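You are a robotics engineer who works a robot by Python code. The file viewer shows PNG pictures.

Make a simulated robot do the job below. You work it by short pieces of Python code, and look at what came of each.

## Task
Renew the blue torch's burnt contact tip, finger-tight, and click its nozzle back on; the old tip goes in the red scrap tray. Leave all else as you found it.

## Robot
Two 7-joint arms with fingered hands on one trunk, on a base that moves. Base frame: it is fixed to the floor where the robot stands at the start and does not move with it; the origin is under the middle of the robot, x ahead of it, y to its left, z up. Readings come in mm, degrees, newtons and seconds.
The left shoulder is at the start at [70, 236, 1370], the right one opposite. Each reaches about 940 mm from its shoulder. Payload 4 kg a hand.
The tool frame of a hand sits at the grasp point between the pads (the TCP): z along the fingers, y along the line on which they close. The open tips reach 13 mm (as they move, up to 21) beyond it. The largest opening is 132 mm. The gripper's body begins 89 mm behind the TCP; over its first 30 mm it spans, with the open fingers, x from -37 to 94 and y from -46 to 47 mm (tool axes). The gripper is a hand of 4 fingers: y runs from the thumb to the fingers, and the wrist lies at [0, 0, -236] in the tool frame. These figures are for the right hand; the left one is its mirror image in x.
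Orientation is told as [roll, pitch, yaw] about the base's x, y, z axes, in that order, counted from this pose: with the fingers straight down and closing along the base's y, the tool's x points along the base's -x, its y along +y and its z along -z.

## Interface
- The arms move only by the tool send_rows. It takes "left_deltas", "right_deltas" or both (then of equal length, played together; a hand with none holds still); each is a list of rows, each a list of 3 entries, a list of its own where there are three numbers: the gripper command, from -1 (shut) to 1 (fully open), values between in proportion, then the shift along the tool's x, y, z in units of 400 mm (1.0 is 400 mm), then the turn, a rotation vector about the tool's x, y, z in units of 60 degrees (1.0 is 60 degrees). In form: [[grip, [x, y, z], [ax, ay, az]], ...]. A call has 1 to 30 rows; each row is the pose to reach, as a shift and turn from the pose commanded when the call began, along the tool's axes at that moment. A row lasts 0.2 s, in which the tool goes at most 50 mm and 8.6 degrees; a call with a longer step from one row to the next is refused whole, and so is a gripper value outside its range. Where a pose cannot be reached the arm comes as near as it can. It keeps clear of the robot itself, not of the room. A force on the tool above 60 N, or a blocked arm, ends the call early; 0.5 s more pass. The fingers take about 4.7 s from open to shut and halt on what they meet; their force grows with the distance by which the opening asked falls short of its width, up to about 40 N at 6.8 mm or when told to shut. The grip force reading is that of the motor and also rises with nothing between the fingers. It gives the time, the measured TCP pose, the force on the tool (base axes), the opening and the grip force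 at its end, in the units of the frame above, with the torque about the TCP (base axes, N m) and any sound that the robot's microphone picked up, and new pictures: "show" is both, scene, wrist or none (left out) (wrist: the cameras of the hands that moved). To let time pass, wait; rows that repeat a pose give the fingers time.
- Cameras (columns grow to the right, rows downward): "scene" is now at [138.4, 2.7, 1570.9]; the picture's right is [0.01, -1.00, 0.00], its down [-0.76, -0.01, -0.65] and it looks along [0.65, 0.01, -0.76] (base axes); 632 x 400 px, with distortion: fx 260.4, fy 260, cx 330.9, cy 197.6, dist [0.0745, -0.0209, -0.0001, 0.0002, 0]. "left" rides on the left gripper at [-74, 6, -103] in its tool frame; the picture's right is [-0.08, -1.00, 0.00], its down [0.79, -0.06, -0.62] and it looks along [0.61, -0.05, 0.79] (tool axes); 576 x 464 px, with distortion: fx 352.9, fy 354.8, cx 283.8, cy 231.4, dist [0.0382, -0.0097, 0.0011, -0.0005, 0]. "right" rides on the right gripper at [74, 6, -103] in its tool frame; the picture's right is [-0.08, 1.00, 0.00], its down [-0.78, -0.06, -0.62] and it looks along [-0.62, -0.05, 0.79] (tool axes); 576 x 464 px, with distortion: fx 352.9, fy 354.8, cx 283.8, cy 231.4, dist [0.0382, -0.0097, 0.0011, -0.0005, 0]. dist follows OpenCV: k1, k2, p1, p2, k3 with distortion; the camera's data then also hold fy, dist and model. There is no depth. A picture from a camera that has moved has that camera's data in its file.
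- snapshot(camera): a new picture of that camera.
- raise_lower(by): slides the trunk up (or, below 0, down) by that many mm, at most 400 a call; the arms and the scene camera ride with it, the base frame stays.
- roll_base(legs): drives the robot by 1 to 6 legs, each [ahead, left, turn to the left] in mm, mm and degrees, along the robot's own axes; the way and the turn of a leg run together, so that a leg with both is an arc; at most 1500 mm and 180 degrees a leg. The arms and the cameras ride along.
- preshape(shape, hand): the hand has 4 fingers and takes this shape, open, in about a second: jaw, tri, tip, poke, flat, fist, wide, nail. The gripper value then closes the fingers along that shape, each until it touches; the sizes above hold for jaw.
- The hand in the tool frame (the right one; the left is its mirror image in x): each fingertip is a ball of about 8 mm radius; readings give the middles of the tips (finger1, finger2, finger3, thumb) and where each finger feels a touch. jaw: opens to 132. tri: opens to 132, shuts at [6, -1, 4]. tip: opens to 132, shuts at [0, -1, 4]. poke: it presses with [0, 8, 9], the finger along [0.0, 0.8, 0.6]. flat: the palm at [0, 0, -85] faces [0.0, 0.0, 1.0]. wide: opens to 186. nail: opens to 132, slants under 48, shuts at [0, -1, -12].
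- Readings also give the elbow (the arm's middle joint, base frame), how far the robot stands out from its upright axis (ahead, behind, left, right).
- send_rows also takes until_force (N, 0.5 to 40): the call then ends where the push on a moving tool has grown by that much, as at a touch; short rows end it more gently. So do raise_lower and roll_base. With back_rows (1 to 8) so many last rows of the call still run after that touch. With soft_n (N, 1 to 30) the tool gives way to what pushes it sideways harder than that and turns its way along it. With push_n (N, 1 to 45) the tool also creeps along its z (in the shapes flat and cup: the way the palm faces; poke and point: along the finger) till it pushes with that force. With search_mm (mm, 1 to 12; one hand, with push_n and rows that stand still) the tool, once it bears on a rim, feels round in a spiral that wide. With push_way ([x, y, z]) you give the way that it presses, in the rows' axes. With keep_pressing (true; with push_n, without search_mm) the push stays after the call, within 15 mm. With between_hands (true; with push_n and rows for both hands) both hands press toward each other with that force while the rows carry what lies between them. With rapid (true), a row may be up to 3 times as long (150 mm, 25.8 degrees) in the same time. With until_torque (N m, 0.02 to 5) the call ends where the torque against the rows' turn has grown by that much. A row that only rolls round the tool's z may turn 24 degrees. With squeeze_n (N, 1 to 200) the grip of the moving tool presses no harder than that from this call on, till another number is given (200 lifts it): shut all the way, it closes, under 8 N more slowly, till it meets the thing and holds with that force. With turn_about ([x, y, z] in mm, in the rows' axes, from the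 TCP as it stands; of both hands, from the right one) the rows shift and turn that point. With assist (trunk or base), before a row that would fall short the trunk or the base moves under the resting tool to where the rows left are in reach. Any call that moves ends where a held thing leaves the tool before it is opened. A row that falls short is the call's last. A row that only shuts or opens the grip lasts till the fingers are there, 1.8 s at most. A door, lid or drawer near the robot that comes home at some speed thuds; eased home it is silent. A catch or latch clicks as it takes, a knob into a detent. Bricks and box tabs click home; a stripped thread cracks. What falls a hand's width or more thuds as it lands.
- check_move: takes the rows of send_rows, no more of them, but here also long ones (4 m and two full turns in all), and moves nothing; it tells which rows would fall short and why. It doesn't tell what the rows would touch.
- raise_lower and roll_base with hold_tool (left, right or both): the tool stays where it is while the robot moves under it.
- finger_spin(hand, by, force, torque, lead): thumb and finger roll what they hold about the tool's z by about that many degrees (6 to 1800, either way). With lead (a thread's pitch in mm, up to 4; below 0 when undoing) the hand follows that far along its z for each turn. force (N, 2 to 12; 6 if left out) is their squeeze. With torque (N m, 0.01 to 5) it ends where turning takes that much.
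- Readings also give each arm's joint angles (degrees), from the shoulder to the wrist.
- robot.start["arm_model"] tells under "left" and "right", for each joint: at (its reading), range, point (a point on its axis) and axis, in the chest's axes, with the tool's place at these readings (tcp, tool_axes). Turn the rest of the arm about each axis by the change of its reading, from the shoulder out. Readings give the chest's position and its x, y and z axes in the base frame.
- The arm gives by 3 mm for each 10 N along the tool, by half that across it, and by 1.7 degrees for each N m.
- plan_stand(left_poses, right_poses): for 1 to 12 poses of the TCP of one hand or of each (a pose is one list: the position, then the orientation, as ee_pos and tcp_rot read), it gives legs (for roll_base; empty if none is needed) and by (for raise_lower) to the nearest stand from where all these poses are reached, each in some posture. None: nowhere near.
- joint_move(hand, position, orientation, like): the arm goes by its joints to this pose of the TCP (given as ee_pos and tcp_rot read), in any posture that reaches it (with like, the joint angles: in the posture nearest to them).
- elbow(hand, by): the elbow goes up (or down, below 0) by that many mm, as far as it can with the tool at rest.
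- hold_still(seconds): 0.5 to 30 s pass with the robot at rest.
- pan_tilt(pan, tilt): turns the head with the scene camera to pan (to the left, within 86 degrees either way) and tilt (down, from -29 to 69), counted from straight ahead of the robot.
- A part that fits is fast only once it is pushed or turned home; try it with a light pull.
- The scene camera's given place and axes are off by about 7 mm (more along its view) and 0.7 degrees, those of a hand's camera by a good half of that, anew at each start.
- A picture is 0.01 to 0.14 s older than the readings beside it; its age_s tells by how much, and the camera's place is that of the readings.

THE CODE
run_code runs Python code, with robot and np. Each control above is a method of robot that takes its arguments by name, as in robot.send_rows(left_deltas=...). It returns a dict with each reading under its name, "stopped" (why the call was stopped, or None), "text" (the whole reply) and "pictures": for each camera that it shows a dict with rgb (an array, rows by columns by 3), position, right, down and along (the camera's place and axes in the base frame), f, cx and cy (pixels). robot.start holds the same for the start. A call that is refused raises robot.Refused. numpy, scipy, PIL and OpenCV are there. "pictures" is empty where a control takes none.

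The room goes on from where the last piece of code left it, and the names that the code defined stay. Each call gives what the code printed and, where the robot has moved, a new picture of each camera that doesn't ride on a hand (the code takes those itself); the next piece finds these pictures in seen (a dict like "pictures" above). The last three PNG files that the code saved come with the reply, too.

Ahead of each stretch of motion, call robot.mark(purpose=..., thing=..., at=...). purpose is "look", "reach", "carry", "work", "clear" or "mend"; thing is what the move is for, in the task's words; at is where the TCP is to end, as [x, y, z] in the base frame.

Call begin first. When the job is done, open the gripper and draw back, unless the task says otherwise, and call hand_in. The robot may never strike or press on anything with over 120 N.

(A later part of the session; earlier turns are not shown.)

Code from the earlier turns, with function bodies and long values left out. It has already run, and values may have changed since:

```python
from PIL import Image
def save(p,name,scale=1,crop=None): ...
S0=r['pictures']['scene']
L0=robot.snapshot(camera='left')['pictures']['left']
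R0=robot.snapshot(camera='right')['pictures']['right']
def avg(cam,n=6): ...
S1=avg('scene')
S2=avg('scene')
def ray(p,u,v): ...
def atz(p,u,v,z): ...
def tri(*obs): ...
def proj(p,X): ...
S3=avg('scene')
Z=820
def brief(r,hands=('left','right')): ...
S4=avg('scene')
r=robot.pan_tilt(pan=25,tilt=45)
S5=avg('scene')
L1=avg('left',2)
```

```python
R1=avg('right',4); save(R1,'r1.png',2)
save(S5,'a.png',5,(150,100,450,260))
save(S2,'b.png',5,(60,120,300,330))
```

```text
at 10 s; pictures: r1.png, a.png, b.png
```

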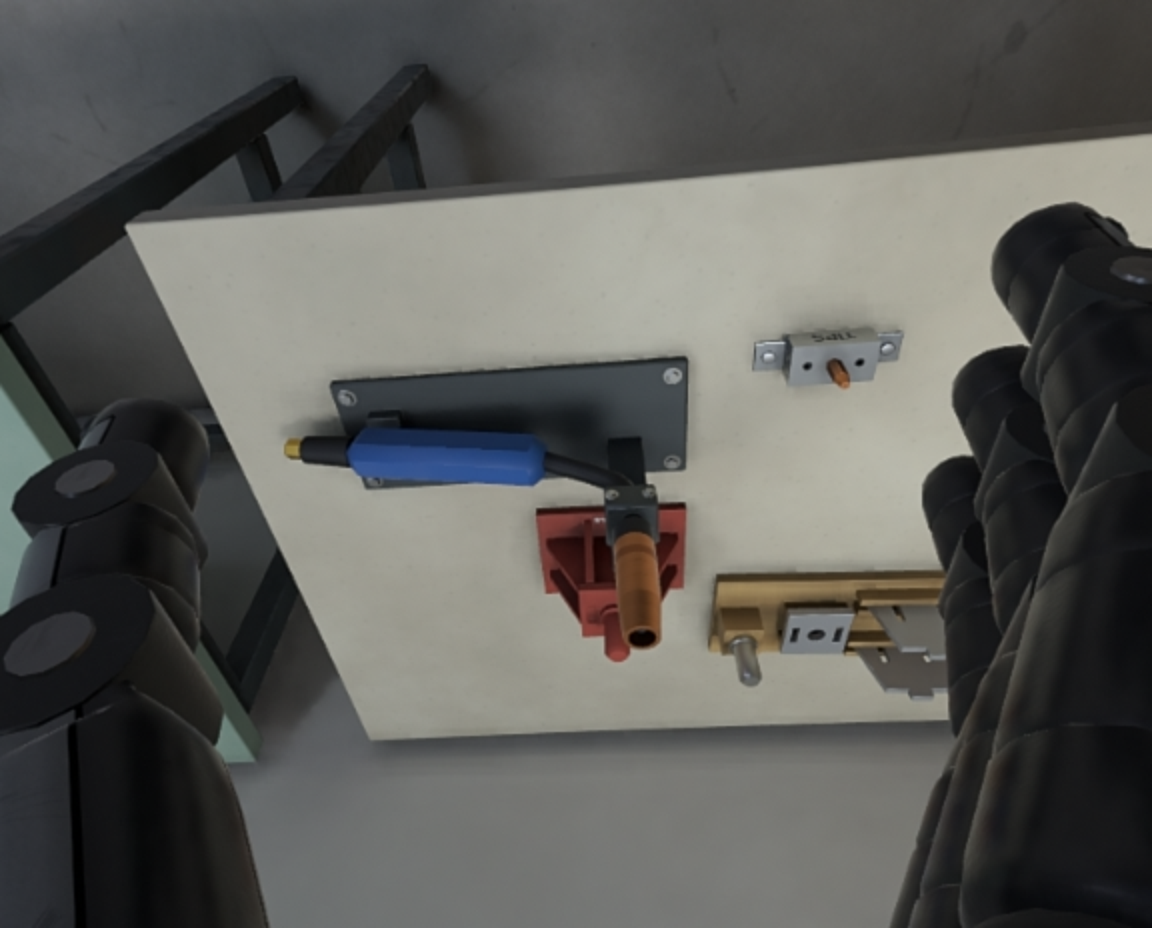

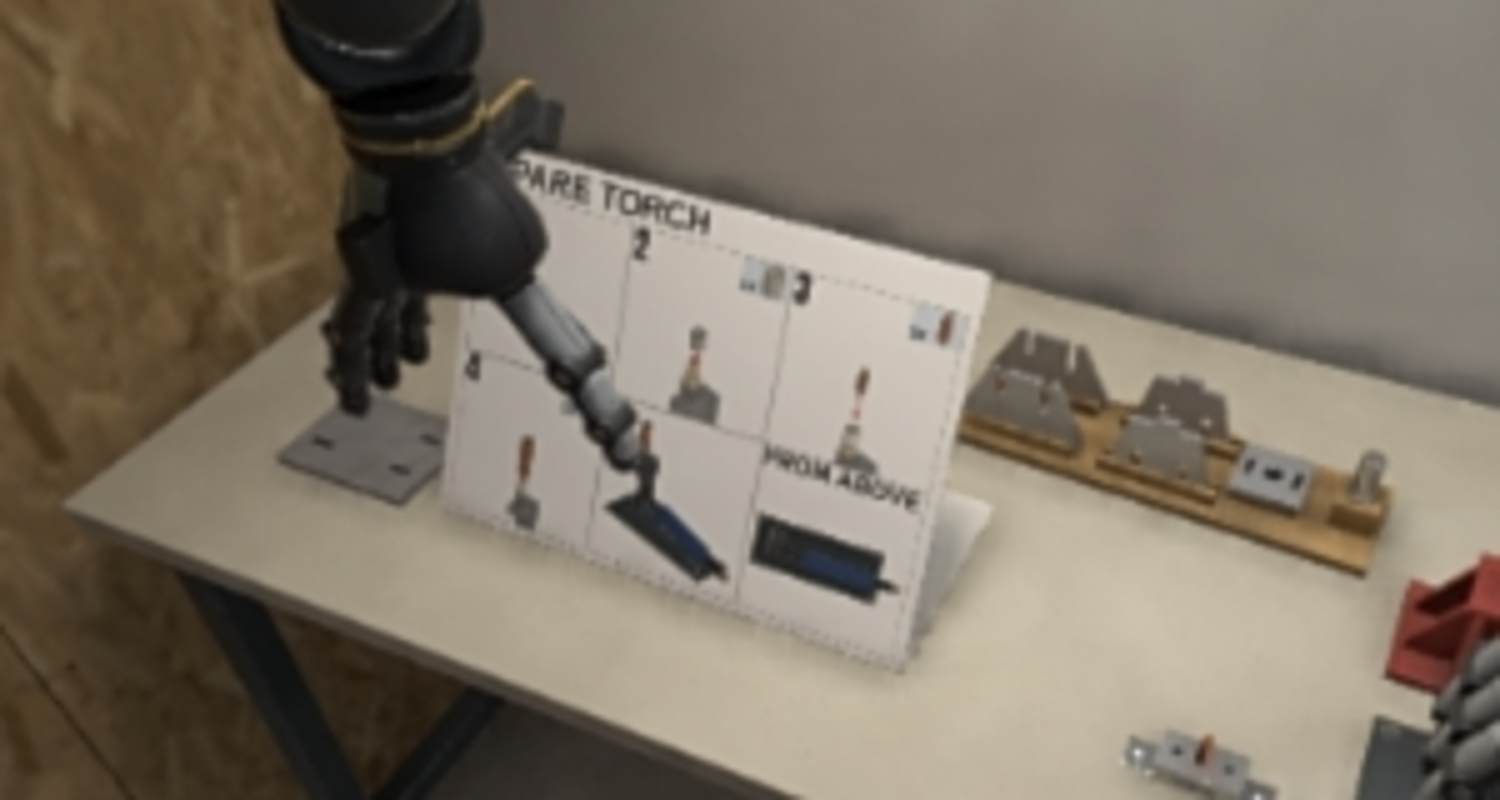

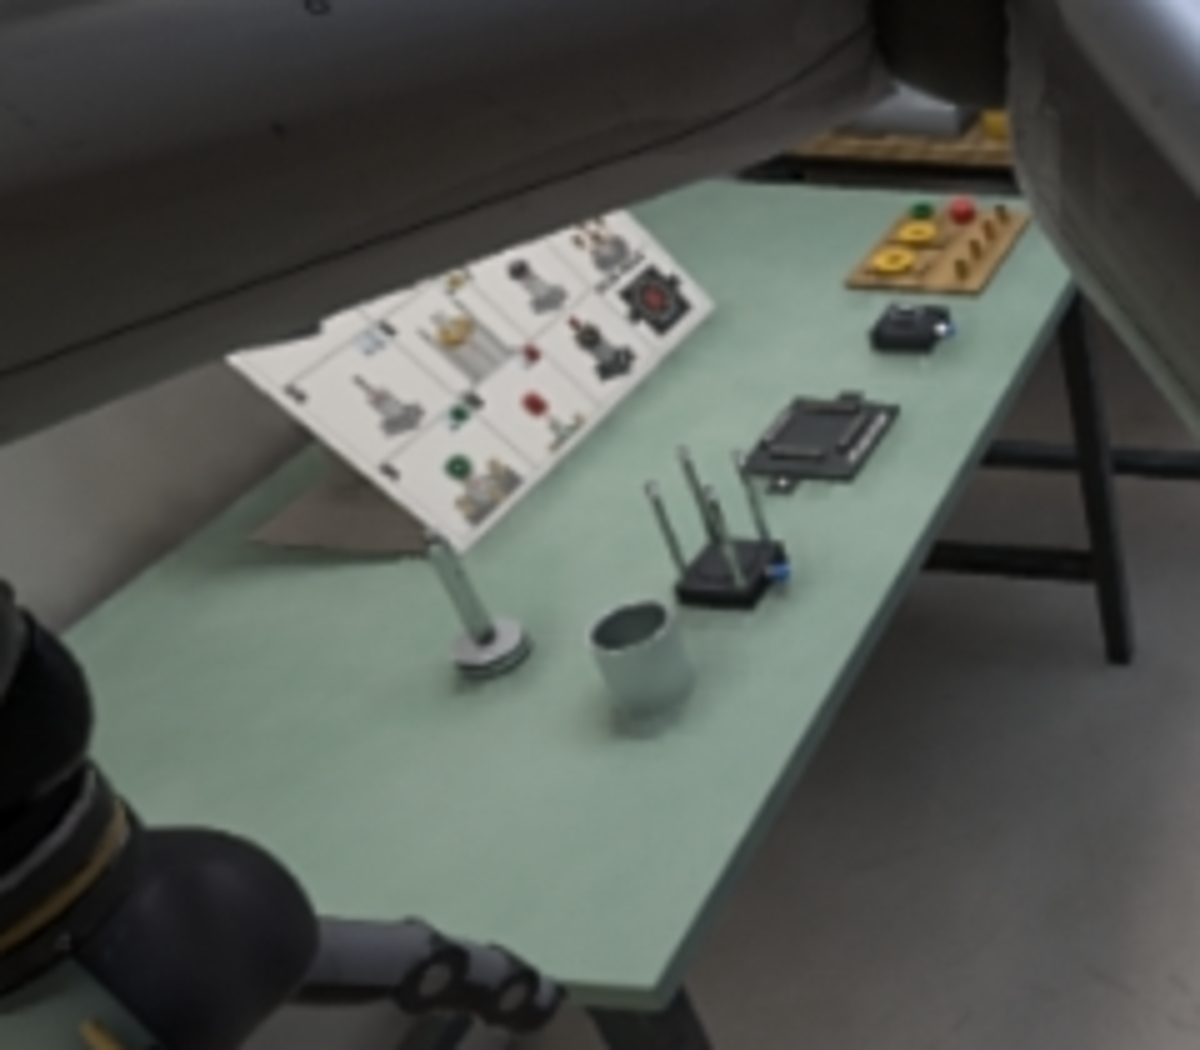

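```python
from PIL import ImageDraw
from scipy.spatial.transform import Rotation as Rot
def grid(p,name,crop,scale,step=10,marks=None,gain=1.0,gamma=1.0):
    a=np.clip(255*(np.asarray(p['rgb'],float)*gain/255)**gamma,0,255)
    im=Image.fromarray(a.astype('uint8')).crop(crop)
    im=im.resize((im.width*scale,im.height*scale),Image.BICUBIC); d=ImageDraw.Draw(im)
    x0,y0,x1,y1=crop
    for x in range((x0//step+1)*step,x1,step):
        X=(x-x0+.5)*scale; d.line([X,0,X,8],fill=(255,255,0)); d.text((X+2,8),str(x),fill=(255,255,0))
        for y in range((y0//step+1)*step,y1,step):
            Y=(y-y0+.5)*scale; d.ellipse([X-1,Y-1,X+1,Y+1],fill=(0,255,255))
    for y in range((y0//step+1)*step,y1,step):
        Y=(y-y0+.5)*scale; d.line([0,Y,8,Y],fill=(255,255,0)); d.text((10,Y-5),str(y),fill=(255,255,0))
    if marks is not None:
        for u,v in marks:
            X=(u-x0+.5)*scale;Y=(v-y0+.5)*scale; d.ellipse([X-1.5,Y-1.5,X+1.5,Y+1.5],fill=(255,0,255))
    im.save(name)
grid(R1,'a.png',(280,170,370,335),7)
grid(R1,'b.png',(370,155,460,205),12)
print('nozzle top',tri((S0,272.6,179),(S1,466,222.3),(R1,321,318)))
print('new tip',tri((S0,238.5,236),(S1,397.2,247.5),(R1,422,191.3)))
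print('corner',tri((R0,249.3,173.3),(R1,62.5,112)),tri((S0,381.5,231.5),(S1,567,376),(R0,249.5,173.5),(R1,62.5,112)))
print('screw',tri((R0,352.3,218.7),(R1,173.2,199)))
print('back corner',tri((R0,377,377),(R1,185,370)))
```

```text
nozzle top (array([ 666. ,  179. , 1037.6]), [4.0, 2.6, 3.2])
new tip (array([584.5, 302.2, 861.9]), [4.2, 1.1, 5.2])
corner (array([ 646.3, -164.7,  810.2]), [0.6, 0.6]) (array([ 648.4, -168.2,  802.1]), [5.3, 3.2, 3.9, 1.3])
screw (array([730. , -14.4, 821.5]), [1.3, 1.3])
back corner (array([1204.5,   63.5,  811.1]), [2.2, 2.2])
at 10 s; pictures: a.png, b.png
```

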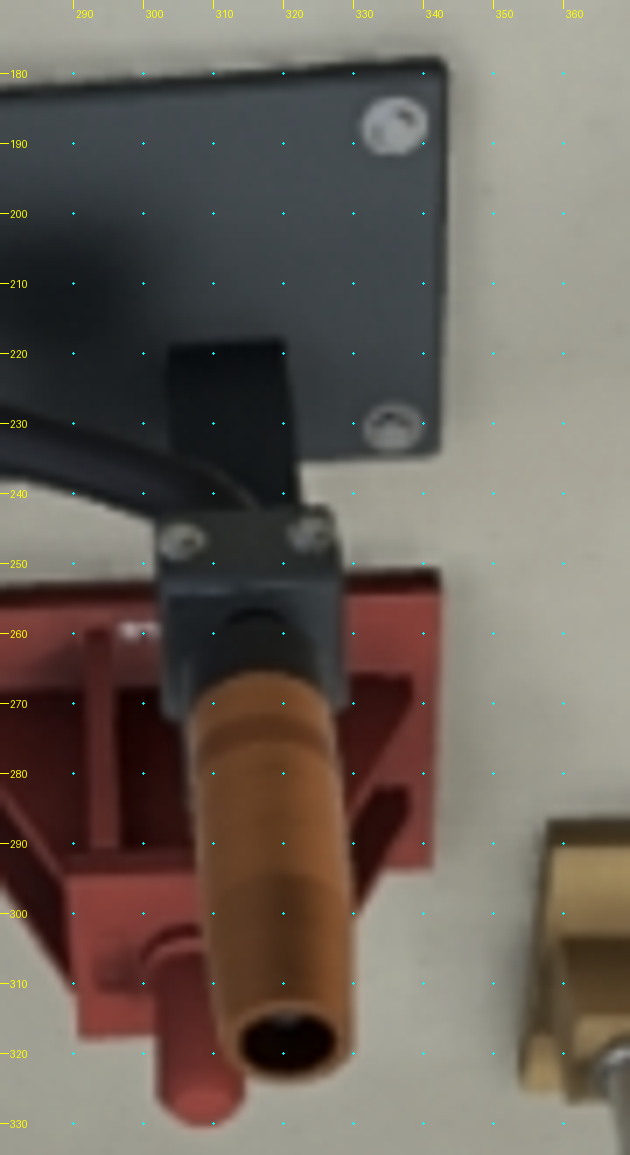

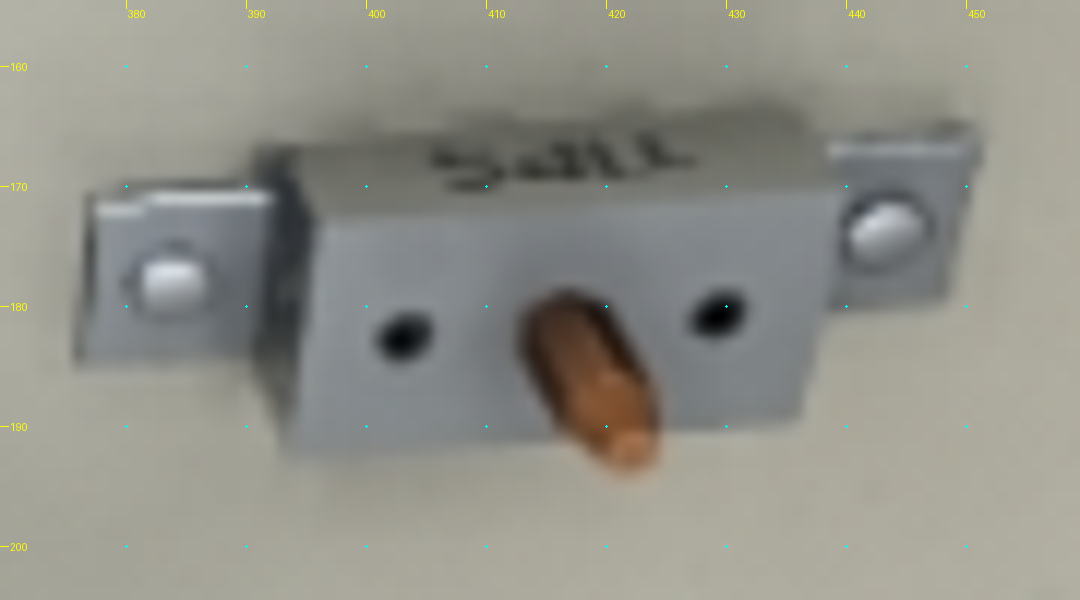

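```python
robot.mark(purpose='reach',thing="blue torch's nozzle",at=[645,148,1161])
r=robot.roll_base(legs=[[180,0,0]]); brief(r); last=r
S6=avg('scene'); save(S6,'s6.png',2)
R2=avg('right',4); save(R2,'r2.png',2)
L2=avg('left',4); save(L2,'l2.png',2)
```

```text
t 11.6 stopped: None
left [472.9, 667.3, 1136.3] [-0.1, 0.3, 21.8] F [-0.2, 0.7, -0.2] M [0.01, 0.04, -0.03] w 131.7 g 0.1
right [649.0, 151.1, 1161.6] [0.0, 0.3, 21.8] F [0.7, -0.1, 0.1] M [-0.01, 0.05, -0.01] w 131.9 g 0.0
   left_fingertips [[-22.7, 73.4, 5.1], [1.2, 74.4, 5.6], [23.5, 74.3, 5.2], [-0.1, -76.4, 4.4]]
   left_joint angles [-30.8, 136.4, 10.7, 102.6, -52.3, 31.4, -138.9]
   right_fingertips [[22.6, 73.9, 5.1], [-0.3, 74.2, 4.5], [-23.5, 73.7, 4.9], [0.2, -75.2, 3.9]]
   right_joint angles [113.6, 27.7, -99.8, 111.3, -83.8, 19.7, 82.9]
   robot x, y, heading [168.9, 65.8, 21.8]
   chest position [176.8, 72.4, 1369.5]
at 12 s; pictures: scene, s6.png, r2.png, l2.png
```

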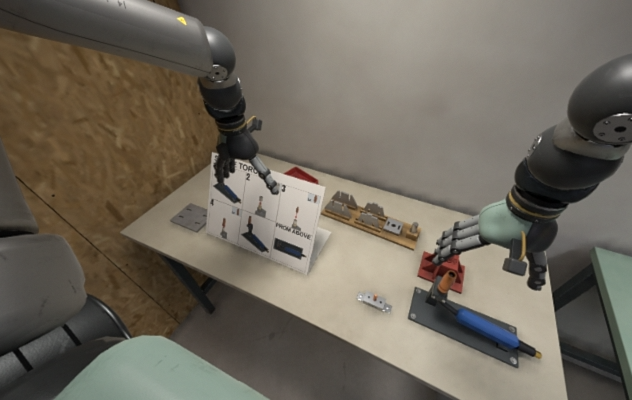

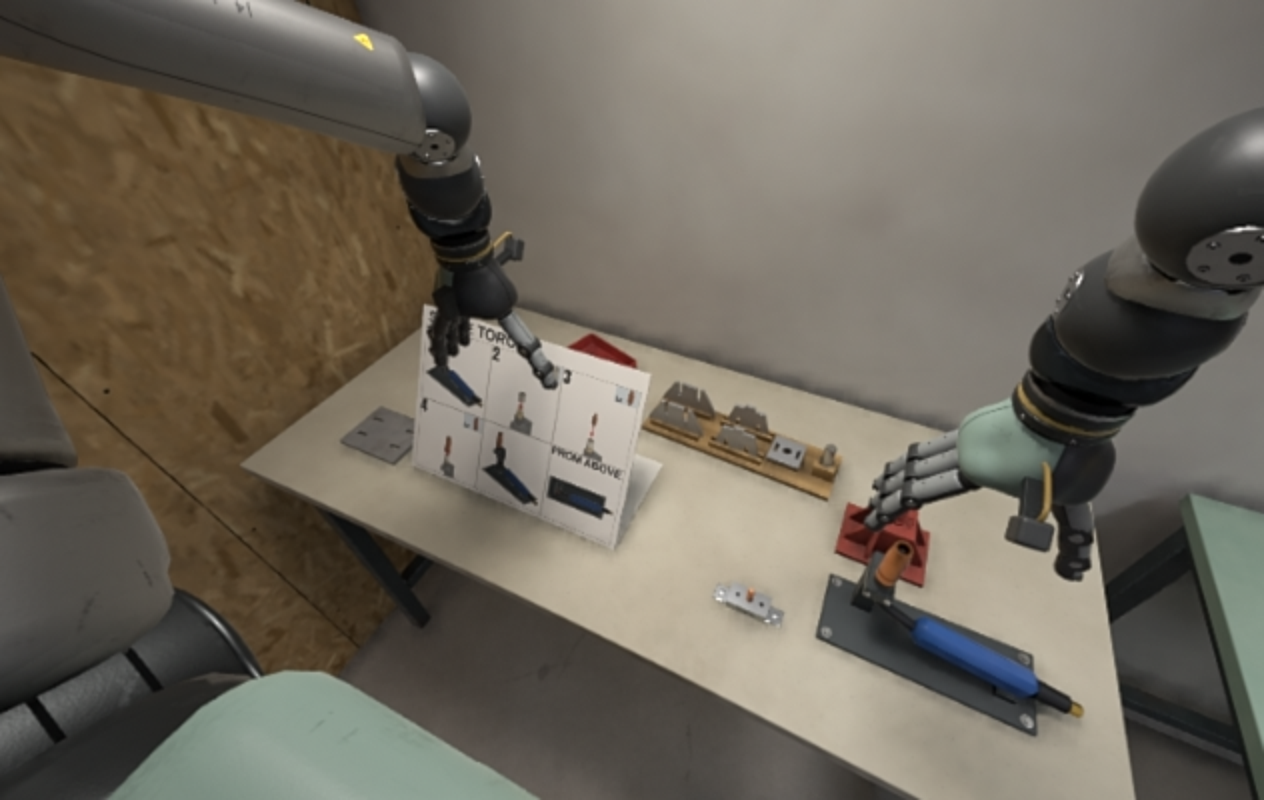

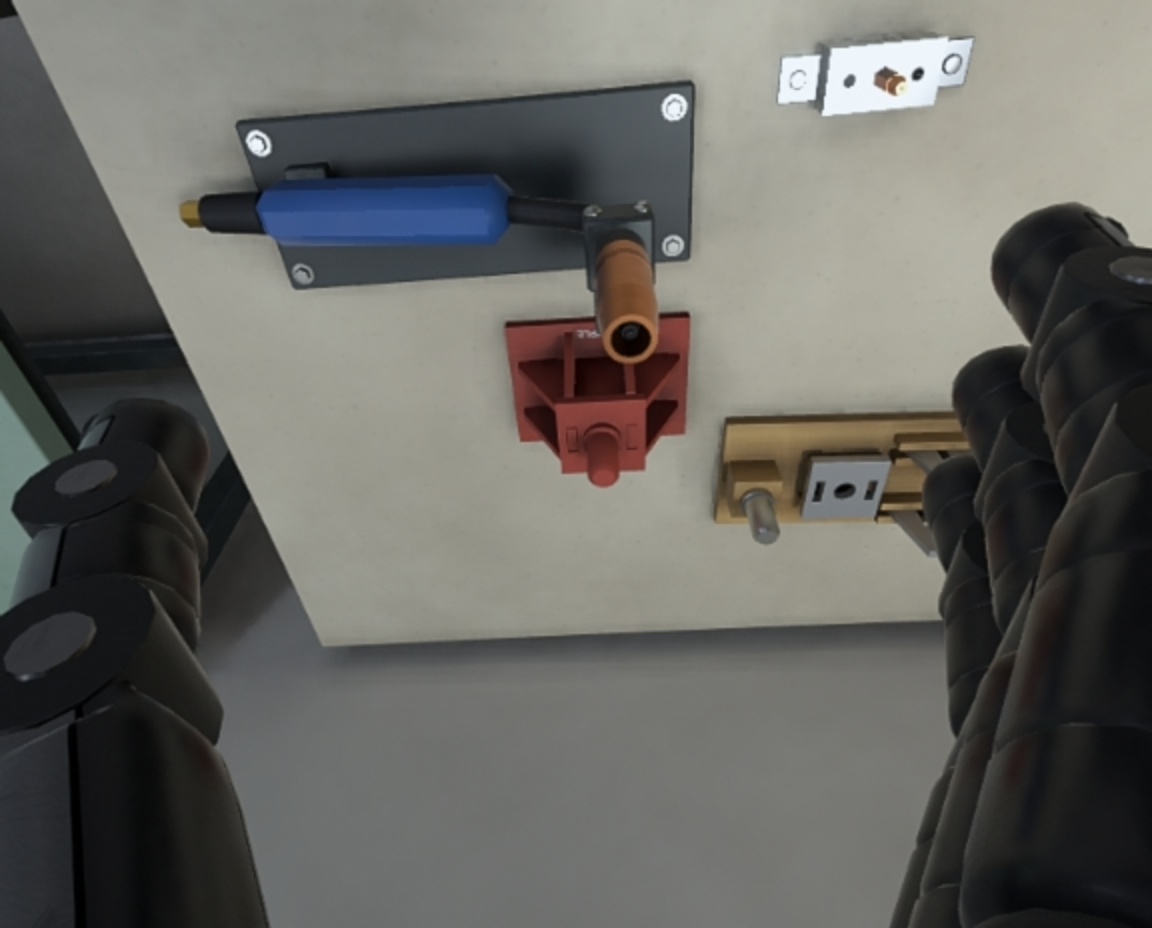

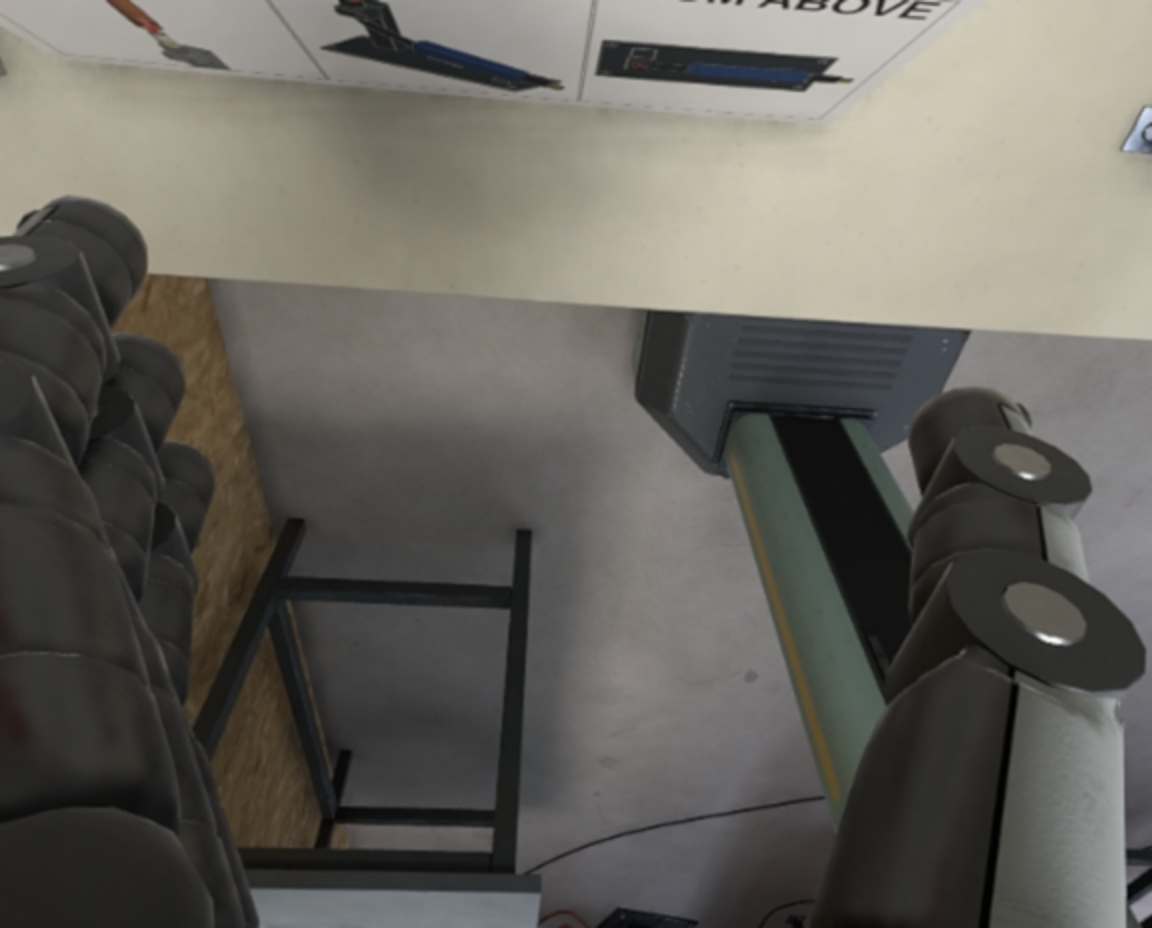

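```python
grid(S6,'a.png',(200,140,350,285),7)
grid(R2,'b.png',(280,90,355,190),10)
grid(R2,'c.png',(380,5,495,70),10)
TH=np.radians(22.0); nn=np.array([np.cos(TH),np.sin(TH),0]); tt=np.array([-np.sin(TH),np.cos(TH),0])
def NT(X): X=np.array(X,float); return np.array([X@nn,X@tt,X[2]])
def XY(n,t,z): return n*nn+t*tt+np.array([0,0,z])
for z in (835,850):
    print([NT(atz(S6,u,v,z)) for u,v in [(295,166.5),(317.5,180),(284,173)]])
print('nozzle top',tri((R1,320.7,318.2),(R2,315,169)))
print('new tip',tri((R1,422,191.7),(R2,450.3,44)))
print('screw',tri((R0,352.3,218.7),(R1,173.2,199),(R2,129,71)))
print('screw2',tri((R1,335.8,187.3),(R2,337,53.2)))
print('board TR',tri((S6,325,187),(S5,348,154),(S1,357,153),(S3,540,277),(S0,125,182)))
print('board TL',tri((S6,212,152),(S1,259,124)))
```

```text
[array([1094.1,  573.5,  835. ]), array([1054.7,  440. ,  835. ]), array([1034.5,  594.3,  835. ])]
[array([1078.5,  562.7,  850. ]), array([1039.9,  431.8,  850. ]), array([1020.1,  583. ,  850. ])]
nozzle top (array([ 699.2,  191.7, 1013.6]), [0.5, 0.5])
new tip (array([600.7, 321.8, 837.7]), [0.0, 0.0])
screw (array([738.6, -14.6, 811.8]), [2.1, 2.9, 2.5])
screw2 (array([650.2, 216.6, 798.3]), [0.3, 0.3])
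board TR (array([ 659.1,  583.1, 1040.5]), [2.5, 4.5, 2.9, 5.7, 15.1])
board TL (array([ 498.6,  978.5, 1040.5]), [0.2, 0.2])
at 12 s; pictures: a.png, b.png, c.png
```

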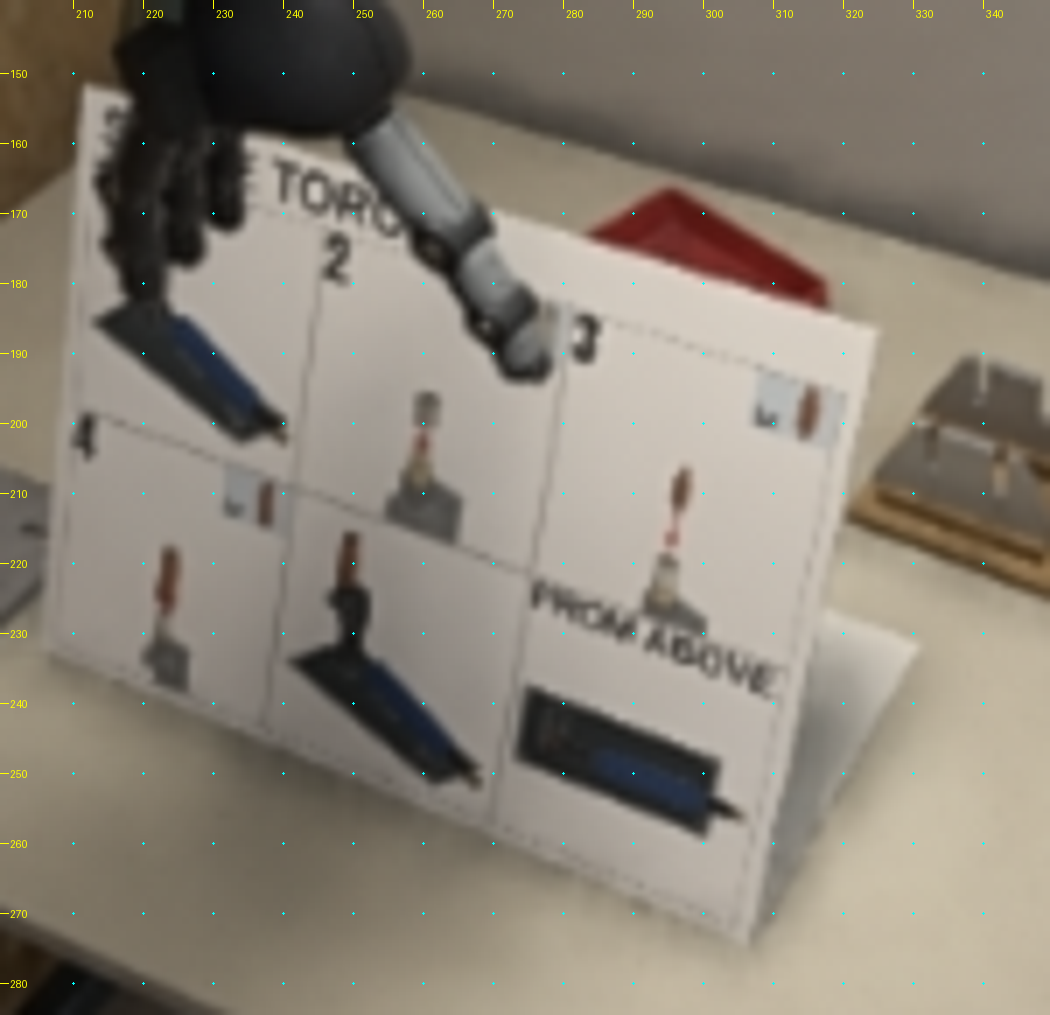

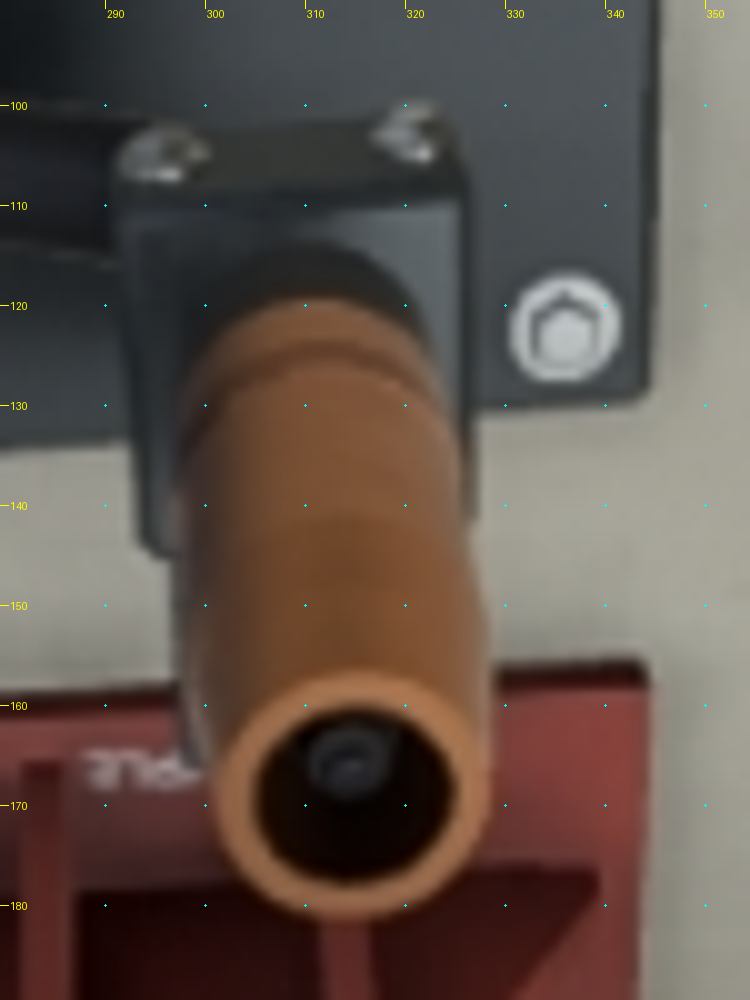

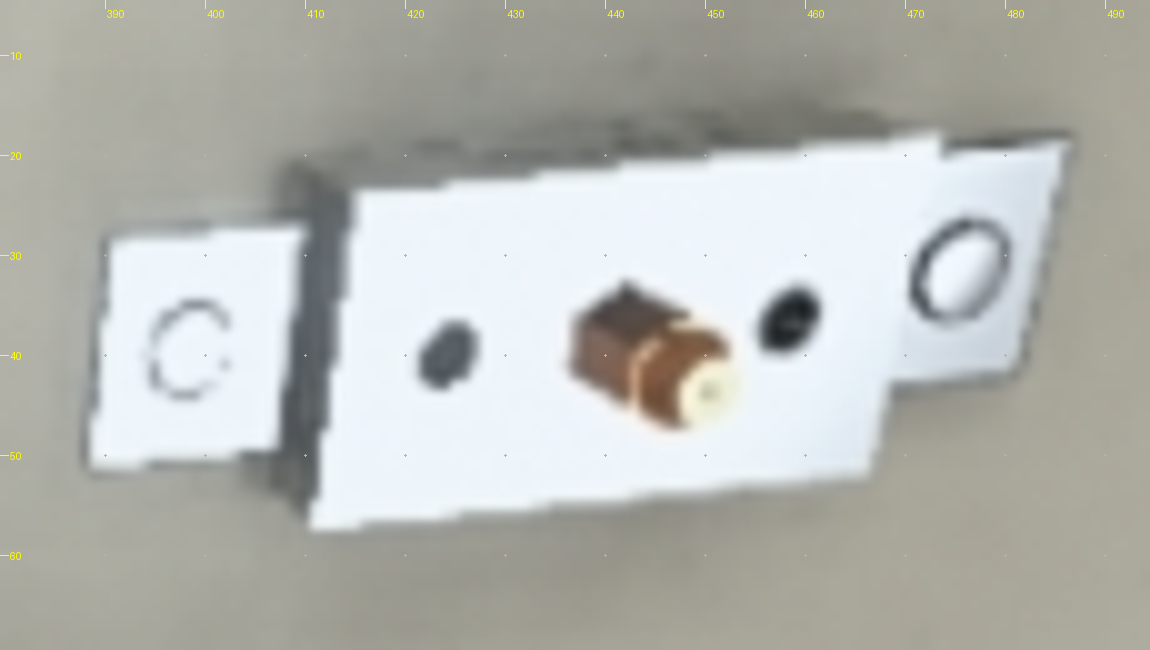

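```python
from scipy.optimize import least_squares
AM=robot.start['arm_model']; R0t=np.diag([-1.,1,-1])
def Rm(rpy): return Rot.from_euler('xyz',rpy,degrees=True).as_matrix()@R0t
def fk(h,q):
    m=AM[h]; R=np.eye(3); t=np.zeros(3); pts=[]
    for i in range(7):
        p=np.array(m['point'][i]); a=np.array(m['axis'][i]); a=a/np.linalg.norm(a)
        pts.append(R@p+t)
        Ri=Rot.from_rotvec(a*np.radians(q[i]-m['at'][i])).as_matrix()
        t=R@(p-Ri@p)+t; R=R@Ri
    return R@np.array(m['tcp'])+t, R@np.array(m['tool_axes']).T, np.array(pts)
def ik(h,P,R,q0):
    rg=np.array(AM[h]['range']); q0=np.clip(q0,rg[:,0]+1,rg[:,1]-1)
    def f(q):
        p,r,_=fk(h,q); return np.r_[p-P,300*Rot.from_matrix(r@R.T).as_rotvec(),0.02*(q-q0)]
    s=least_squares(f,q0,bounds=(rg[:,0],rg[:,1])); return s.x,np.linalg.norm(s.fun[:6])
print([NT(atz(S6,u,v,825)) for u,v in [(295,166.3),(317.5,180),(284,173)]])
print(NT([699,192,1013]),NT([600.7,321.8,838]),NT([659,583,1040]),NT([498,978,1040]), NT(atz(S6,330.5,232,797)))
lp=[list(XY(720,-84,1000))+[0,0,22],list(XY(720,-84,1080))+[0,0,22],list(XY(678,73,825))+[0,0,22],list(XY(1045,520,840))+[0,0,22],list(XY(1045,520,1100))+[0,0,22]]
rp=[list(XY(720,-84,975))+[0,0,112],list(XY(720,-84,1080))+[0,0,112],list(XY(720,-290,1030))+[0,0,112]]
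print(robot.plan_stand(left_poses=lp,right_poses=rp)['text'])
for st in [(380,120,0),(400,80,0),(370,120,-15),(350,150,-25)]:
    print('stand',st); c=np.array([st[0],st[1],1370]); Rz=Rot.from_euler('z',st[2],degrees=True).as_matrix()
    for h,ps in (('left',[(700,200,1100,0,0),(720,-84,1000,0,0),(1045,520,840,-10,0),(678,73,825,0,0)]),('right',[(720,-84,1080,0,90),(720,-84,975,0,90),(720,-290,1030,0,90)])):
        q=np.array(last[h+'_joint angles'])
        for p in ps:
            q,e=ik(h,Rz.T@(np.array(p[:3])-c),Rz.T@Rm([0,p[3],p[4]]),q); print('  ',h,p,q,round(e,1),'elbow',Rz@fk(h,q)[2][3]+c)
```

```text
[array([1105.8,  581.5,  825. ]), array([1064.6,  445.4,  825. ]), array([1044.1,  601.8,  825. ])]
[ 720.   -83.8 1013. ] [677.5  73.3 838. ] [ 829.4  293.7 1040. ] [ 828.1  720.2 1040. ] [853.2 285.7 797. ]
legs: [[225.0, 150.0, 0.0], [0.0, 0.0, -15.0]]
by: -100.0
stand (380, 120, 0)
   left (700, 200, 1100, 0, 0) [-66.  147.   75.6 141.8 -69.5  11.1 -71.2] 30.5 elbow [ 729.2  517.7 1490. ]
   left (720, -84, 1000, 0, 0) [-66.  147.   62.  136.  -38.7   0.9 -79.8] 262.9 elbow [ 730.7  519.9 1483.1]
   left (1045, 520, 840, -10, 0) [ -66.   147.     8.    88.8  -11.3    9.1 -123.3] 116.4 elbow [ 725.8  539.5 1463. ]
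   left (678, 73, 825, 0, 0) [-66.  147.   33.  137.9 -25.3 -11.6 -96. ] 237.7 elbow [ 730.2  528.9 1470.2]
   right (720, -84, 1080, 0, 90) [ 109.1   49.2 -106.7  142.4  -79.     6.1    1.9] 0.0 elbow [ 683.9 -360.3 1444. ]
   right (720, -84, 975, 0, 90) [  94.9   46.6 -115.4  134.9  -71.9  -12.5   -4.4] 0.0 elbow [ 704.7 -349.8 1379.7]
   right (720, -290, 1030, 0, 90) [ 112.1   86.  -118.8  129.6  -84.    -3.   -46.9] 0.0 elbow [ 499.  -461.5 1375.6]
stand (400, 80, 0)
   left (700, 200, 1100, 0, 0) [-66.  147.   75.1 144.  -71.8  11.9 -69.8] 12.0 elbow [ 749.3  477.7 1489.7]
   left (720, -84, 1000, 0, 0) [-66.  147.   61.5 138.  -40.6   0.3 -78.7] 233.2 elbow [ 750.8  480.1 1482.8]
   left (1045, 520, 840, -10, 0) [ -66.   147.     3.3   87.8   -8.2   10.1 -123.6] 105.2 elbow [ 744.6  501.7 1462.2]
   left (678, 73, 825, 0, 0) [-66.  147.   29.5 139.3 -24.6 -13.7 -97.3] 213.9 elbow [ 749.8  490.2 1468.9]
   right (720, -84, 1080, 0, 90) [100.8  41.6 -96.4 144.  -84.    5.9  12.3] 2.5 elbow [ 741.3 -364.1 1420.2]
   right (720, -84, 975, 0, 90) [  87.5   39.9 -107.   136.7  -78.5  -14.6    5.6] 0.0 elbow [ 750.3 -356.8 1349.4]
   right (720, -290, 1030, 0, 90) [ 104.7   83.5 -111.9  137.2  -84.    -4.1  -36.8] 0.0 elbow [ 534.1 -498.8 1376.1]
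stand (370, 120, -15)
   left (700, 200, 1100, 0, 0) [-66.  140.9  73.2 144.  -74.4  12.6 -61.5] 22.4 elbow [ 802.   449.1 1480.9]
   left (720, -84, 1000, 0, 0) [-66.  147.   59.2 131.5 -43.2   1.7 -69.9] 190.9 elbow [ 812.6  416.1 1481.7]
   left (1045, 520, 840, -10, 0) [ -66.   133.    -0.6   86.1   -9.7    9.4 -123.8] 68.3 elbow [ 780.3  515.5 1439.5]
   left (678, 73, 825, 0, 0) [-66.  147.   27.5 136.1 -24.8 -12.9 -84.7] 186.3 elbow [ 814.   426.6 1468.2]
   right (720, -84, 1080, 0, 90) [ 109.6   29.  -108.   127.4  -73.2    8.9   -8.1] 0.0 elbow [ 627.2 -341.6 1469. ]
   right (720, -84, 975, 0, 90) [  97.9   26.1 -116.2  121.4  -66.9   -5.3  -12.5] 0.0 elbow [ 650.8 -332.5 1401.8]
   right (720, -290, 1030, 0, 90) [ 109.4   56.8 -120.7  117.8  -72.7    2.9  -46.5] 0.0 elbow [ 498.9 -445.6 1426.3]
stand (350, 150, -25)
   left (700, 200, 1100, 0, 0) [-66.  134.   72.1 144.  -76.7  13.1 -58.6] 29.3 elbow [ 825.6  439.4 1469.8]
   left (720, -84, 1000, 0, 0) [-66.  147.   57.3 126.8 -45.2   2.9 -64.5] 158.2 elbow [ 837.6  365.1 1480.8]
   left (1045, 520, 840, -10, 0) [ -66.   121.9   -0.8   83.4  -12.6    9.3 -125.8] 43.0 elbow [ 796.   525.8 1417.7]
   left (678, 73, 825, 0, 0) [-66.  147.   25.5 133.6 -24.6 -12.4 -76.7] 165.3 elbow [ 840.6  375.7 1467.6]
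   right (720, -84, 1080, 0, 90) [ 112.1   18.6 -112.1  114.8  -68.    13.2  -20.4] 0.0 elbow [ 561.6 -302.2 1487.7]
   right (720, -84, 975, 0, 90) [ 101.    15.5 -119.4  109.6  -61.7    1.7  -23.3] 0.0 elbow [ 587.7 -295.6 1421.5]
   right (720, -290, 1030, 0, 90) [ 111.8   37.8 -127.7  103.   -63.2   11.6  -52.8] 0.0 elbow [ 477.5 -384.  1460.7]
at 12 s; pictures: scene
```

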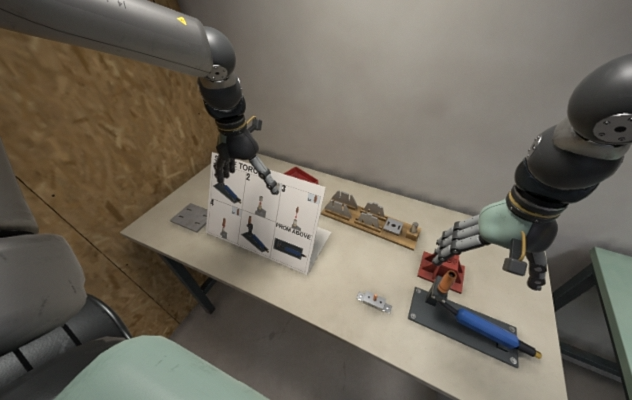

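```python
for st in [(400,150,-15,1300),(400,120,-15,1320),(390,130,-20,1300)]:
    print('stand',st); c=np.array([st[0],st[1],st[3]]); Rz=Rot.from_euler('z',st[2],degrees=True).as_matrix()
    for h,ps in (('left',[(700,200,1100,0,0),(720,-84,1080,0,0),(720,-84,990,0,0),(1045,500,1100,0,0),(1045,500,840,-10,0),(678,73,825,0,0)]),('right',[(660,-104,1160,0,0),(720,-84,1080,0,90),(720,-84,975,0,90),(720,-290,1030,0,90)])):
        q=np.array([100,40,-100,120,-70,10,-80 if h=='left' else 60.])
        for p in ps:
            q,e=ik(h,Rz.T@(np.array(p[:3])-c),Rz.T@Rm([0,p[3],p[4]]),q); print('  ',h,p,q,round(e,1),'elbow',Rz@fk(h,q)[2][3]+c)
# path of a joint move at the present stand
c=NT(last['chest position']); q0=np.array(last['left_joint angles'])
for tgt in [(620,150,1150),(600,200,1180)]:
  for seed in ([100,40,-100,120,-70,10,-80],[90,60,-90,120,-80,10,-80]):
    q1,e=ik('left',np.array(tgt)-c,Rm([0,0,15]),np.array(seed,float)); print(tgt,q1,e)
    for s in np.linspace(0,1,9):
        p,R,pts=fk('left',q0+(q1-q0)*s); print('   ',p+c,'wrist',pts[5]+c,'elbow',pts[3]+c)
```

```text
stand (400, 150, -15, 1300)
   left (700, 200, 1100, 0, 0) [112.8  32.8 -85.3 144.  -84.   28.2 -51.7] 26.3 elbow [ 839.3  442.  1424.1]
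   left (720, -84, 1080, 0, 0) [113.7 -10.1 -95.6  96.2 -77.3  22.3 -57.4] 0.0 elbow [ 798.2  190.5 1434.1]
   left (720, -84, 990, 0, 0) [ 105.1  -12.2 -103.6   95.8  -71.6   13.2  -56.6] 0.0 elbow [ 809.1  175.7 1381.6]
   left (1045, 500, 1100, 0, 0) [ 129.9   55.3 -135.7   77.8  -84.    23.4 -150.2] 0.0 elbow [ 767.6  576.6 1422.8]
   left (1045, 500, 840, -10, 0) [ 100.4   61.3 -136.9   84.7  -45.1    2.  -140.3] 0.0 elbow [ 780.1  595.4 1312.5]
   left (678, 73, 825, 0, 0) [  84.5    3.  -118.6  117.4  -66.2  -17.7  -53. ] 0.0 elbow [ 854.9  260.7 1253.4]
   right (660, -104, 1160, 0, 0) [128.3  46.5 -90.9 143.6 -84.   37.5  83.9] 0.0 elbow [ 540.4 -371.4 1462.8]
   right (720, -84, 1080, 0, 90) [ 118.7   37.4 -102.7  134.7  -77.6   19.8   -8.1] 0.0 elbow [ 605.5 -343.9 1436.2]
   right (720, -84, 975, 0, 90) [ 106.1   35.  -111.4  132.5  -72.4    1.9   -9.7] 0.0 elbow [ 638.7 -340.9 1373.5]
   right (720, -290, 1030, 0, 90) [ 117.7   65.4 -115.7  122.1  -84.     9.4  -50.4] 0.0 elbow [ 474.4 -430.1 1367.5]
stand (400, 120, -15, 1320)
   left (700, 200, 1100, 0, 0) [111.3  37.5 -89.9 144.  -84.   25.7 -57.5] 42.8 elbow [ 836.8  438.5 1428.8]
   left (720, -84, 1080, 0, 0) [110.3  -5.8 -95.5 103.2 -77.8  18.  -55. ] 0.0 elbow [ 817.5  182.  1437.6]
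   left (720, -84, 990, 0, 0) [ 101.8   -8.  -104.   101.7  -72.2    8.5  -55.4] 0.0 elbow [ 825.9  167.  1384. ]
   left (1045, 500, 1100, 0, 0) [ 127.2   58.4 -134.3   75.2  -84.    20.9 -154.5] 0.0 elbow [ 764.3  558.9 1425.8]
   left (1045, 500, 840, -10, 0) [  95.9   62.8 -135.    80.2  -42.9    3.3 -144.7] 0.0 elbow [ 774.6  571.5 1318. ]
   left (678, 73, 825, 0, 0) [  80.8    7.8 -120.1  119.1  -66.1  -22.7  -56.1] 0.0 elbow [ 858.3  260.4 1250.6]
   right (660, -104, 1160, 0, 0) [121.2  40.6 -86.3 144.  -84.   33.7  91. ] 2.8 elbow [ 582.7 -383.7 1469.7]
   right (720, -84, 1080, 0, 90) [112.8  32.3 -99.4 134.2 -78.6  15.9  -3.2] 0.0 elbow [ 638.  -354.5 1436.3]
   right (720, -84, 975, 0, 90) [ 100.6   29.8 -109.   130.7  -73.7   -1.6   -5.9] 0.0 elbow [ 665.4 -348.6 1369.1]
   right (720, -290, 1030, 0, 90) [ 110.6   63.2 -110.8  125.   -83.     6.4  -44.5] 0.0 elbow [ 494.  -457.6 1374.6]
stand (390, 130, -20, 1300)
   left (700, 200, 1100, 0, 0) [116.4  41.8 -90.5 144.  -84.   31.  -56.6] 46.8 elbow [ 837.8  437.6 1426.1]
   left (720, -84, 1080, 0, 0) [113.5  -1.1 -96.5 104.4 -77.1  21.1 -53.4] 0.0 elbow [ 818.3  183.1 1436.7]
   left (720, -84, 990, 0, 0) [ 105.    -3.2 -104.3  103.9  -71.7   11.1  -53.1] 0.0 elbow [ 829.5  166.5 1383.5]
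   left (1045, 500, 1100, 0, 0) [ 139.1   61.1 -146.8   77.2  -84.    23.5 -153.9] 0.0 elbow [ 763.1  558.1 1422.6]
   left (1045, 500, 840, -10, 0) [ 107.3   68.2 -146.6   84.5  -42.3    4.  -142.4] 0.0 elbow [ 776.9  574.7 1319.9]
   left (678, 73, 825, 0, 0) [  87.9    9.  -123.7  123.1  -61.5  -19.4  -50.3] 0.0 elbow [ 866.8  236.2 1271.9]
   right (660, -104, 1160, 0, 0) [123.8  36.5 -88.3 137.3 -84.   34.6  83. ] 0.0 elbow [ 539.8 -369.9 1467.3]
   right (720, -84, 1080, 0, 90) [ 117.3   27.4 -101.7  127.9  -75.9   19.9   -9.6] 0.0 elbow [ 596.3 -338.6 1443.4]
   right (720, -84, 975, 0, 90) [ 105.8   24.8 -110.4  126.   -70.7    3.9  -10.8] 0.0 elbow [ 628.3 -335.7 1379.7]
   right (720, -290, 1030, 0, 90) [ 116.3   53.5 -116.   118.5  -78.9   11.4  -47.4] 0.0 elbow [ 479.  -434.  1389.8]
(620, 150, 1150) [112.5  37.3 -99.6 122.3 -84.   17.5 -80.7] 0.0017819153746572245
    [ 685.8  442.1 1143.3] wrist [ 684.3  442.2 1379.6] elbow [ 412.9  470.1 1574.8]
    [ 636.1  505.3 1151.7] wrist [ 616.7  525.3 1386.3] elbow [ 329.1  523.7 1551.9]
    [ 601.1  501.6 1121.6] wrist [ 570.1  557.4 1349.1] elbow [ 275.2  561.2 1492.4]
    [ 596.4  441.6 1086.1] wrist [ 563.5  538.5 1299. ] elbow [ 265.3  580.4 1418.1]
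    [ 610.   347.9 1071.6] wrist [ 589.7  477.6 1268. ] elbow [ 300.   580.7 1354.5]
    [ 620.5  249.5 1082. ] wrist [ 624.9  390.5 1271.6] elbow [ 366.4  562.7 1323.6]
    [ 618.   173.4 1103.7] wrist [ 645.3  295.7 1304.1] elbow [ 442.4  528.2 1337.2]
    [ 612.1  138.3 1124.6] wrist [ 641.4  211.2 1347.4] elbow [ 503.6  479.9 1393.6]
    [ 620.  150. 1150.] wrist [ 619.9  149.9 1386.3] elbow [ 530.3  421.1 1479.6]
(620, 150, 1150) [112.5  37.3 -99.6 122.3 -84.   17.5 -80.7] 0.0046812485718907655
    [ 685.8  442.1 1143.3] wrist [ 684.3  442.2 1379.6] elbow [ 412.9  470.1 1574.8]
    [ 636.1  505.3 1151.7] wrist [ 616.7  525.3 1386.3] elbow [ 329.1  523.7 1551.9]
    [ 601.1  501.6 1121.6] wrist [ 570.1  557.4 1349.1] elbow [ 275.2  561.2 1492.4]
    [ 596.4  441.6 1086.1] wrist [ 563.5  538.5 1299. ] elbow [ 265.3  580.4 1418.1]
    [ 610.   348.  1071.6] wrist [ 589.7  477.6 1268. ] elbow [ 300.   580.7 1354.5]
    [ 620.5  249.5 1082. ] wrist [ 624.9  390.5 1271.6] elbow [ 366.4  562.7 1323.6]
    [ 618.   173.4 1103.7] wrist [ 645.3  295.7 1304.1] elbow [ 442.4  528.2 1337.2]
    [ 612.1  138.3 1124.6] wrist [ 641.4  211.2 1347.4] elbow [ 503.6  479.9 1393.6]
    [ 620.  150. 1150.] wrist [ 619.9  149.9 1386.3] elbow [ 530.3  421.1 1479.6]
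(600, 200, 1180) [ 121.6   45.9 -103.8  127.9  -84.    23.   -84.4] 0.003339289667878956
    [ 685.8  442.1 1143.3] wrist [ 684.3  442.2 1379.6] elbow [ 412.9  470.1 1574.8]
    [ 634.1  503.3 1159.5] wrist [ 615.   522.1 1394.3] elbow [ 326.5  520.2 1558.3]
    [ 596.8  499.9 1137.3] wrist [ 565.5  554.  1365.2] elbow [ 268.7  556.7 1504.6]
    [ 589.2  443.4 1108.6] wrist [ 554.7  538.6 1322.1] elbow [ 253.7  577.8 1434.9]
    [ 599.4  356.8 1098.4] wrist [ 576.1  484.5 1295.9] elbow [ 282.6  582.8 1375. ]
    [ 606.8  267.8 1110.4] wrist [ 606.8  406.8 1301.5] elbow [ 342.5  572.2 1346.6]
    [ 602.7  202.5 1131.7] wrist [ 624.4  323.2 1333.7] elbow [ 411.6  547.2 1361.6]
    [ 596.   178.1 1152.5] wrist [ 620.3  250.2 1376.3] elbow [ 465.4  510.1 1418.2]
    [ 600.  200. 1180.] wrist [ 599.9  199.9 1416.3] elbow [ 484.2  463.2 1503.2]
(600, 200, 1180) [ 121.6   45.9 -103.8  127.9  -84.    23.   -84.4] 0.00555371422601625
    [ 685.8  442.1 1143.3] wrist [ 684.3  442.2 1379.6] elbow [ 412.9  470.1 1574.8]
    [ 634.1  503.3 1159.5] wrist [ 615.   522.1 1394.3] elbow [ 326.5  520.2 1558.3]
    [ 596.8  499.9 1137.3] wrist [ 565.5  554.  1365.2] elbow [ 268.7  556.7 1504.6]
    [ 589.2  443.4 1108.6] wrist [ 554.7  538.6 1322.1] elbow [ 253.7  577.8 1434.9]
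    [ 599.4  356.8 1098.4] wrist [ 576.1  484.5 1295.9] elbow [ 282.6  582.8 1375. ]
    [ 606.8  267.8 1110.4] wrist [ 606.8  406.8 1301.5] elbow [ 342.5  572.2 1346.6]
    [ 602.7  202.5 1131.7] wrist [ 624.4  323.2 1333.7] elbow [ 411.6  547.2 1361.6]
    [ 595.9  178.2 1152.5] wrist [ 620.3  250.2 1376.3] elbow [ 465.4  510.1 1418.2]
    [ 600.  200. 1180.] wrist [ 599.9  199.9 1416.3] elbow [ 484.2  463.2 1503.2]
at 12 s; pictures: none, as the robot has not moved
```

```python
P=XY(620,150,1150)
robot.mark(purpose='reach',thing='burnt contact tip',at=P.tolist())
r=robot.joint_move(hand='left',position=P.tolist(),orientation=[0,0,37],like=[112.5,37.3,-99.6,122.3,-80,17.5,-80.7]); brief(r)
robot.mark(purpose='reach',thing="blue torch's nozzle",at=[649,151,1161])
r=robot.roll_base(legs=[[172,146,-15]],hold_tool='right'); brief(r); last=r
S7=avg('scene'); save(S7,'s7.png',2)
R3=avg('right',4); save(R3,'r3.png',2)
L3=avg('left',4); save(L3,'l3.png',2)
```

```text
t 18.5 stopped: None
left [518.3, 370.0, 1149.1] [0.1, 0.3, 37.0] F [-0.1, -0.1, 0.0] M [0.03, 0.01, -0.01] w 131.8 g 0.0
right [646.8, 150.2, 1162.9] [-0.1, 0.0, 21.7] F [0.2, 0.0, 0.6] M [-0.03, -0.03, -0.03] w 131.9 g 0.0
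   left_fingertips [[-22.7, 73.4, 5.1], [1.2, 74.4, 5.6], [23.5, 74.3, 5.2], [-0.1, -76.4, 4.4]]
   left_joint angles [121.6, 35.8, -110.5, 123.0, -75.0, 20.4, -79.5]
   right_fingertips [[22.6, 73.9, 5.1], [-0.3, 74.2, 4.5], [-23.5, 73.7, 4.9], [0.2, -75.2, 3.9]]
   right_joint angles [113.4, 27.5, -100.0, 110.7, -83.7, 19.6, 82.5]
   robot x, y, heading [168.8, 65.7, 21.8]
   chest position [172.5, 68.5, 1370.7]
t 23.9 stopped: None
left [715.5, 455.9, 1149.0] [0.1, 0.1, 22.4] F [-0.3, 0.6, -0.4] M [-0.01, 0.03, -0.01] w 131.8 g 0.1
right [646.6, 150.4, 1161.9] [-0.2, -0.1, 21.7] F [0.9, -0.1, 1.0] M [0.02, -0.01, -0.01] w 131.9 g 0.0
   left_fingertips [[-22.7, 73.4, 5.1], [1.2, 74.4, 5.6], [23.5, 74.3, 5.2], [-0.1, -76.4, 4.4]]
   left_joint angles [121.6, 35.8, -110.5, 122.8, -75.0, 20.5, -79.6]
   right_fingertips [[22.6, 73.9, 5.1], [-0.3, 74.2, 4.5], [-23.5, 73.7, 4.9], [0.2, -75.2, 3.9]]
   right_joint angles [116.0, 38.8, -92.3, 143.2, -82.1, 23.1, 90.8]
   robot x, y, heading [297.1, 252.3, 6.9]
   chest position [301.8, 251.3, 1370.2]
at 24 s; pictures: scene, s7.png, r3.png, l3.png
```

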